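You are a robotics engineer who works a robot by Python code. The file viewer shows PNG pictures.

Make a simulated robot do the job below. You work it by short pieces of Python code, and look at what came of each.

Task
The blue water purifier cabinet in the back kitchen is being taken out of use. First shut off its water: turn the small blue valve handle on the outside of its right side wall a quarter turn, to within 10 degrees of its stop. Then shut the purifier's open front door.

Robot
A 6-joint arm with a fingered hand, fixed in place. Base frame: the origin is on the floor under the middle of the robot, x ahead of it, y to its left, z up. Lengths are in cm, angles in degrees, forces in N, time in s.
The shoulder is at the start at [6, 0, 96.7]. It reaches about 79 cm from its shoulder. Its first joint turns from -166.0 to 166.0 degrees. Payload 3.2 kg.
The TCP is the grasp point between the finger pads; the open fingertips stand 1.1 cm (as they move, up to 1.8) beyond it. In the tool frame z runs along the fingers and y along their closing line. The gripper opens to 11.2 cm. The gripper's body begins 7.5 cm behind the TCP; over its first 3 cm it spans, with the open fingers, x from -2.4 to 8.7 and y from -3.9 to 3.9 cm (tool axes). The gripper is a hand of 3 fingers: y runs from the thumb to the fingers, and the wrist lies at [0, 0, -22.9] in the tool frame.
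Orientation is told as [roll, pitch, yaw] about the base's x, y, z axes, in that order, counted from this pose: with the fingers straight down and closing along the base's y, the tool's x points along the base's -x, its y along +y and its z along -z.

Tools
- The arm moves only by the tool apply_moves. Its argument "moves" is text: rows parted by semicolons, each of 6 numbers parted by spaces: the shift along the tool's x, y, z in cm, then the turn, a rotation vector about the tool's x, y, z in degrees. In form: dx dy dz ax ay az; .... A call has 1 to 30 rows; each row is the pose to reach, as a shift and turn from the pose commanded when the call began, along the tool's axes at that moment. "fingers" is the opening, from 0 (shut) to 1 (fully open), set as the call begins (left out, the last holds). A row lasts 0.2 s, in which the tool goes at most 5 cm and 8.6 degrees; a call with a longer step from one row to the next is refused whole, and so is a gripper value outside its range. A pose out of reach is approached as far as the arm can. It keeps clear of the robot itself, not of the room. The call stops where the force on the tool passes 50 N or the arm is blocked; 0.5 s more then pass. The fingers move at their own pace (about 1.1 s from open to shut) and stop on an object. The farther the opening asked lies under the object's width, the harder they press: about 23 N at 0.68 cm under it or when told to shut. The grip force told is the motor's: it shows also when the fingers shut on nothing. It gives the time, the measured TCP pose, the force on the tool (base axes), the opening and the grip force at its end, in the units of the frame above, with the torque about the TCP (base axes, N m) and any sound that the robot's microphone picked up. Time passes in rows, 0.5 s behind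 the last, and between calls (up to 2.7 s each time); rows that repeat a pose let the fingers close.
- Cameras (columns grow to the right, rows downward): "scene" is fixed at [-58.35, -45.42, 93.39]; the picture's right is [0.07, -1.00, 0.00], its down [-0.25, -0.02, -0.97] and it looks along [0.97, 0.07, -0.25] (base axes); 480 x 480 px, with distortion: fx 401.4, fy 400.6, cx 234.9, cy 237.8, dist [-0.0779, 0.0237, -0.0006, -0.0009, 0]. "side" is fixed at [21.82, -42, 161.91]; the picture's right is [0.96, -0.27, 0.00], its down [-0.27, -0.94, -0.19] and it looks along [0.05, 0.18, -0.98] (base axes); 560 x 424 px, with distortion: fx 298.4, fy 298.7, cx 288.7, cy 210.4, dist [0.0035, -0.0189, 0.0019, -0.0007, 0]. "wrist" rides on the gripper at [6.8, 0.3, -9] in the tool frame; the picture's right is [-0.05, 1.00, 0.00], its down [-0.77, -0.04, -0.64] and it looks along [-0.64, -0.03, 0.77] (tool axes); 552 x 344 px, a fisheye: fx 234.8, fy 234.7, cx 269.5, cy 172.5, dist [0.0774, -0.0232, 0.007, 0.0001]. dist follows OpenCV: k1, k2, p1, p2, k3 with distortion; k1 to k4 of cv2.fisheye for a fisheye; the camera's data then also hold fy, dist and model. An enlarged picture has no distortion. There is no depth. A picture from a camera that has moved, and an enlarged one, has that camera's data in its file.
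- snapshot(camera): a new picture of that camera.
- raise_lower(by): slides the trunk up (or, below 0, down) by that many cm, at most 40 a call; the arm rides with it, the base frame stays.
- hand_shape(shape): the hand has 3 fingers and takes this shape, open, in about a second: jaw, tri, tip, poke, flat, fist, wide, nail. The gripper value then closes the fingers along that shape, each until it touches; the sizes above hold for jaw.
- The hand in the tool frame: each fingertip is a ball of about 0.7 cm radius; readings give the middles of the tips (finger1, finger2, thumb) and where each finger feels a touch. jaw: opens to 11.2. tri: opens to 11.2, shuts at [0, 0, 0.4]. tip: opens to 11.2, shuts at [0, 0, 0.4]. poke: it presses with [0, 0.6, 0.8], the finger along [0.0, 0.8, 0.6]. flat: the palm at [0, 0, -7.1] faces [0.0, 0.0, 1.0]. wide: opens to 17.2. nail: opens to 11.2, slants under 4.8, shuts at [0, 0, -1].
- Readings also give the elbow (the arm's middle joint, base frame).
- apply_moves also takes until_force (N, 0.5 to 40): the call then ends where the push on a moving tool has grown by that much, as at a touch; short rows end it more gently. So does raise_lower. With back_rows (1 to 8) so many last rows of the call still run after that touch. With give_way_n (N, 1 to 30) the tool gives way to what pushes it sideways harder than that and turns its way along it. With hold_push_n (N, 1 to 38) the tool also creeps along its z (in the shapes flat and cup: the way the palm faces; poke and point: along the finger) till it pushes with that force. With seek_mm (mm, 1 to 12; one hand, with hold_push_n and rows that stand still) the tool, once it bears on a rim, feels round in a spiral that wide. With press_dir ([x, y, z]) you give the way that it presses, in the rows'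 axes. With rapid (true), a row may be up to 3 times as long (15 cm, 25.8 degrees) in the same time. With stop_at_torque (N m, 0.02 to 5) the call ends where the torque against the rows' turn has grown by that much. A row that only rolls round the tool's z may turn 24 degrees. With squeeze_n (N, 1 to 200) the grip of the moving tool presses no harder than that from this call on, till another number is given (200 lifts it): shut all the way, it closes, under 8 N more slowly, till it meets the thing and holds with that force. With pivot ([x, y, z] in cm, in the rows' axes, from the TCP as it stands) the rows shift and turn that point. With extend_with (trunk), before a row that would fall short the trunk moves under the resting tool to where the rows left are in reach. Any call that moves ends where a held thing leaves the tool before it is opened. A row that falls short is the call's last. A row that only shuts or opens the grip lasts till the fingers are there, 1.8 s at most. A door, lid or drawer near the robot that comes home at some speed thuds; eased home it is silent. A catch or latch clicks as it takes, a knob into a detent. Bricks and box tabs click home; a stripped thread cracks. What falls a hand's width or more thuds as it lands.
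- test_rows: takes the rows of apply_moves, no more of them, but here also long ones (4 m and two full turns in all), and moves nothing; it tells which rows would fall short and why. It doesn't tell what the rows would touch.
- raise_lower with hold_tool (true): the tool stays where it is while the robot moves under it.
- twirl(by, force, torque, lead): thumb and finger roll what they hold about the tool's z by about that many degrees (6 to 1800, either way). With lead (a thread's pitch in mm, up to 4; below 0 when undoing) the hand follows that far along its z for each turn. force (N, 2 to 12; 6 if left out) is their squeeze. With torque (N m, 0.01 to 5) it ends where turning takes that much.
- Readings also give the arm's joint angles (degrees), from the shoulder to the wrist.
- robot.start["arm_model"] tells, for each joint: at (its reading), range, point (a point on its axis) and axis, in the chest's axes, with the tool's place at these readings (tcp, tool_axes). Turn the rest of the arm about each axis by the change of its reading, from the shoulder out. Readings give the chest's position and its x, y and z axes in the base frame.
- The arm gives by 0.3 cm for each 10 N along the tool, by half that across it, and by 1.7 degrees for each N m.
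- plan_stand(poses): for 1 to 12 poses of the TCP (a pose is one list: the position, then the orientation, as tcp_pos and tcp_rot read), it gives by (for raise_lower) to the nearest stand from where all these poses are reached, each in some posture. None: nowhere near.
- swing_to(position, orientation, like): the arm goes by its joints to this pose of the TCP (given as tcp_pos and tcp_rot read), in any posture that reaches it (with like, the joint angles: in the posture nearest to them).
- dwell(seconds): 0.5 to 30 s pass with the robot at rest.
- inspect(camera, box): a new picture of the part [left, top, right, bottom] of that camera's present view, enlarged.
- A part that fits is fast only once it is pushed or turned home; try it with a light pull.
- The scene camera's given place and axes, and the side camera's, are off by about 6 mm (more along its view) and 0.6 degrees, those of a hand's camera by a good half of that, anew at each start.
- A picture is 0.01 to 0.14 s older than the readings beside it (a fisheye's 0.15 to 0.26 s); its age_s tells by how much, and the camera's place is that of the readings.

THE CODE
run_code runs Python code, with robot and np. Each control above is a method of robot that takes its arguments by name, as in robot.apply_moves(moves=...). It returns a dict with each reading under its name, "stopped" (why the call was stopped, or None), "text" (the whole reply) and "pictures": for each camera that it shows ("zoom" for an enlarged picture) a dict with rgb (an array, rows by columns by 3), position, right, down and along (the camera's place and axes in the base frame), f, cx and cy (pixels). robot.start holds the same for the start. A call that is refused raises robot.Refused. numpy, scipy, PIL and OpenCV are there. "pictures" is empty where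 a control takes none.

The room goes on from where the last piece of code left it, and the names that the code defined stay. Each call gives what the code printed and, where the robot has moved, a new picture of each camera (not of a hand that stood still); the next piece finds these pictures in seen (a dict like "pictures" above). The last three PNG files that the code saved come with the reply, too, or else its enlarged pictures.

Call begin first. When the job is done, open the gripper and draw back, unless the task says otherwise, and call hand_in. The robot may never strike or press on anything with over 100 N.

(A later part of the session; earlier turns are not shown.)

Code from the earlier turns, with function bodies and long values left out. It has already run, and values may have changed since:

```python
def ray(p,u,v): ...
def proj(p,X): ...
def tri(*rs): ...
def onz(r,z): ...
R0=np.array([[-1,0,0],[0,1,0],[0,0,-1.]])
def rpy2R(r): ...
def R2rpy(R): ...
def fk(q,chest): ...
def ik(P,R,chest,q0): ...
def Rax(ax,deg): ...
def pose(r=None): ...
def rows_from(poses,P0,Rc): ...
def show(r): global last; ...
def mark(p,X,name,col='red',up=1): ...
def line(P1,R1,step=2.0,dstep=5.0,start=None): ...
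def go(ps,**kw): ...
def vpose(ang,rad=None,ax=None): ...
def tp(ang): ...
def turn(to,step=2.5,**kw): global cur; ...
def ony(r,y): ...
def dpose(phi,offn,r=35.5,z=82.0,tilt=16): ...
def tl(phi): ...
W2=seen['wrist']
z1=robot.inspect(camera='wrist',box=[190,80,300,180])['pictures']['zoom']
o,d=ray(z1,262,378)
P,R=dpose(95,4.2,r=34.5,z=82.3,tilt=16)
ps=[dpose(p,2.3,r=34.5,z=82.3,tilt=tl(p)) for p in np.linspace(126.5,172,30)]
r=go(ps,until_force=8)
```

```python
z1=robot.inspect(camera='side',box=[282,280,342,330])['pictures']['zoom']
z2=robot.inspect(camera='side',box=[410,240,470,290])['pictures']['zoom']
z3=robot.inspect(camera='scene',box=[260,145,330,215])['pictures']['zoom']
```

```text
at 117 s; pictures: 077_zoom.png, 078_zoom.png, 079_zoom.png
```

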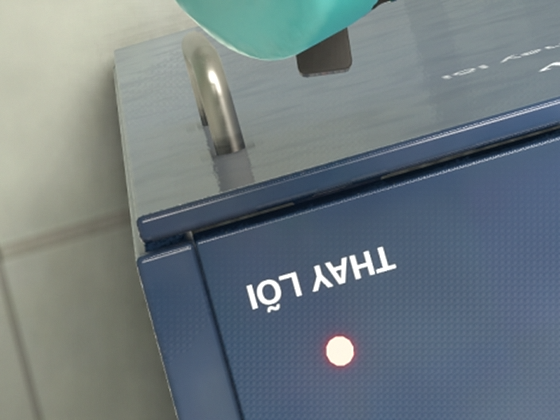

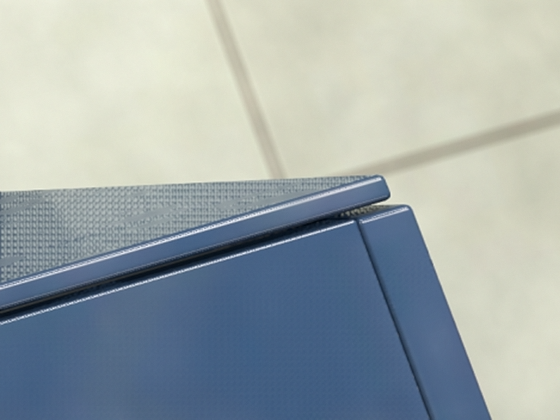

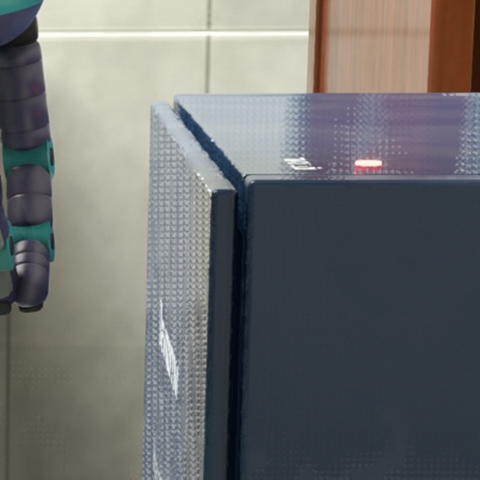

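```python
d1=onz(ray(z1,141,218),85.0);d2=onz(ray(z2,380,176),85.0);c1=onz(ray(z1,140,260),85.5);c2=onz(ray(z2,408,206),85.5)
an=lambda a,b:np.degrees(np.arctan2((b-a)[1],(b-a)[0]))
print(d1,d2,c1,c2,'door vs cabinet front',an(d1,d2)-an(c1,c2))
P,R=pose()
ps=line(P+[2,6,5],R,step=2);ps+=line([35,-28,97],Rax([0,0,1],-100)@R0,step=2,start=ps[-1])
go(ps)
show(robot.apply_moves(moves='0 0 0 0 0 0',fingers=1.0,squeeze_n=200))
show(robot.dwell(seconds=3))
za=robot.inspect(camera='scene',box=[350,290,450,390])['pictures']['zoom']
zb=robot.inspect(camera='side',box=[265,240,475,410])['pictures']['zoom']
```

```text
[ 20.98 -51.19  85.  ] [ 62.33 -51.49  85.  ] [ 20.63 -52.25  85.5 ] [ 62.54 -52.48  85.5 ] door vs cabinet front -0.0869810460036754
t 119.7 | stopped None | tcp_pos [34.81, -27.88, 97.12] | tcp_rot [0.0, 0.0, -99.6] | contact_force [-0.2, 0.2, -0.4] | wrist_torque [0.02, -0.01, 0.01] | opening 0.0 | finger_force 10.5 | joint angles [44.1, 26.1, 0.0, 94.9, -19.1, 69.2, -53.5] | elbow [17.83, -11.16, 130.74] | chest position [-0.06, 0.0, 105.64] | trunk travel left (down, up) [-54.0, 5.0] | ["joints allow a turn about the tool's z of: [220.0, -120.0]"]
t 120.6 | stopped None | tcp_pos [34.82, -27.9, 97.09] | tcp_rot [0.0, 0.0, -99.6] | contact_force [0.6, 0.9, -0.1] | wrist_torque [-0.02, 0.03, 0.02] | opening 11.21 | finger_force 0.1 | joint angles [44.1, 26.3, 0.0, 94.9, -19.0, 69.2, -53.6] | elbow [17.83, -11.16, 130.74] | chest position [-0.06, 0.02, 105.64] | trunk travel left (down, up) [-54.0, 5.0] | ['mean force: [0.01, 0.13, 0.18]', "joints allow a turn about the tool's z of: [220.0, -120.0]"]
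t 123.6 | stopped None | tcp_pos [34.82, -27.9, 97.09] | tcp_rot [0.0, 0.0, -99.6] | contact_force [-0.4, -1.0, 0.1] | wrist_torque [-0.01, -0.03, 0.01] | opening 11.14 | finger_force 0.0 | joint angles [44.1, 26.3, 0.0, 94.9, -19.0, 69.2, -53.6] | elbow [17.83, -11.16, 130.74] | chest position [-0.06, 0.02, 105.64] | trunk travel left (down, up) [-54.0, 5.0] | ['mean force: [-0.01, -0.16, 0.05]']
at 124 s; pictures: scene, wrist, side, 083_zoom.png, 084_zoom.png
```

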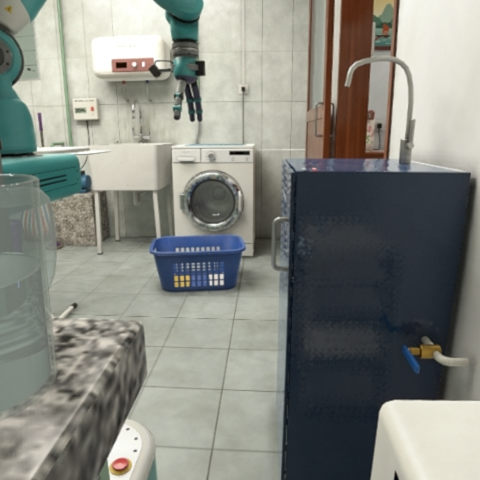

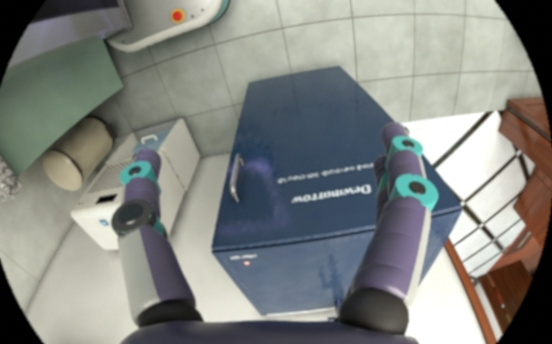

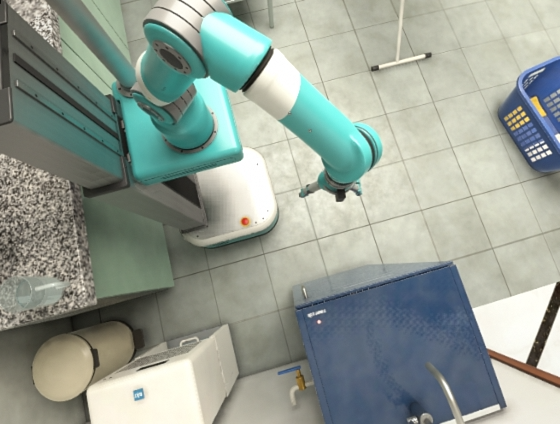

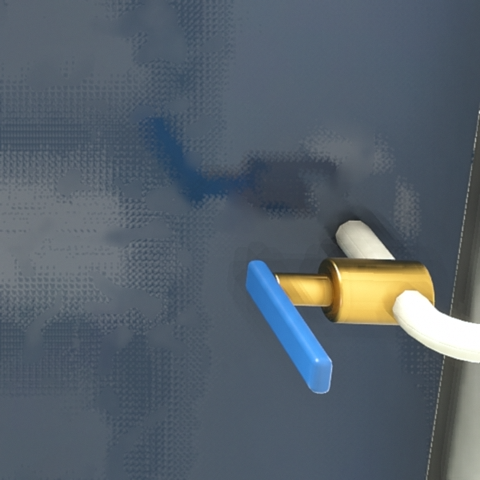

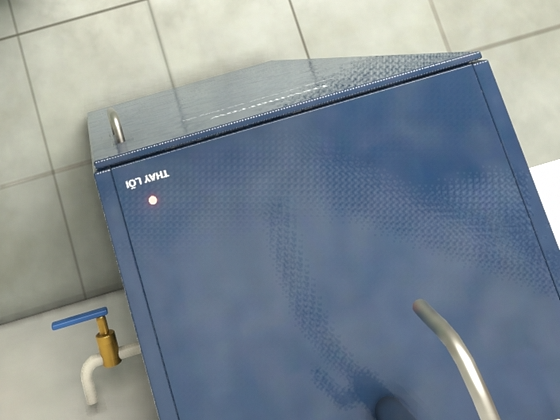

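Request:
hand_in()

```text
Handed in.
```

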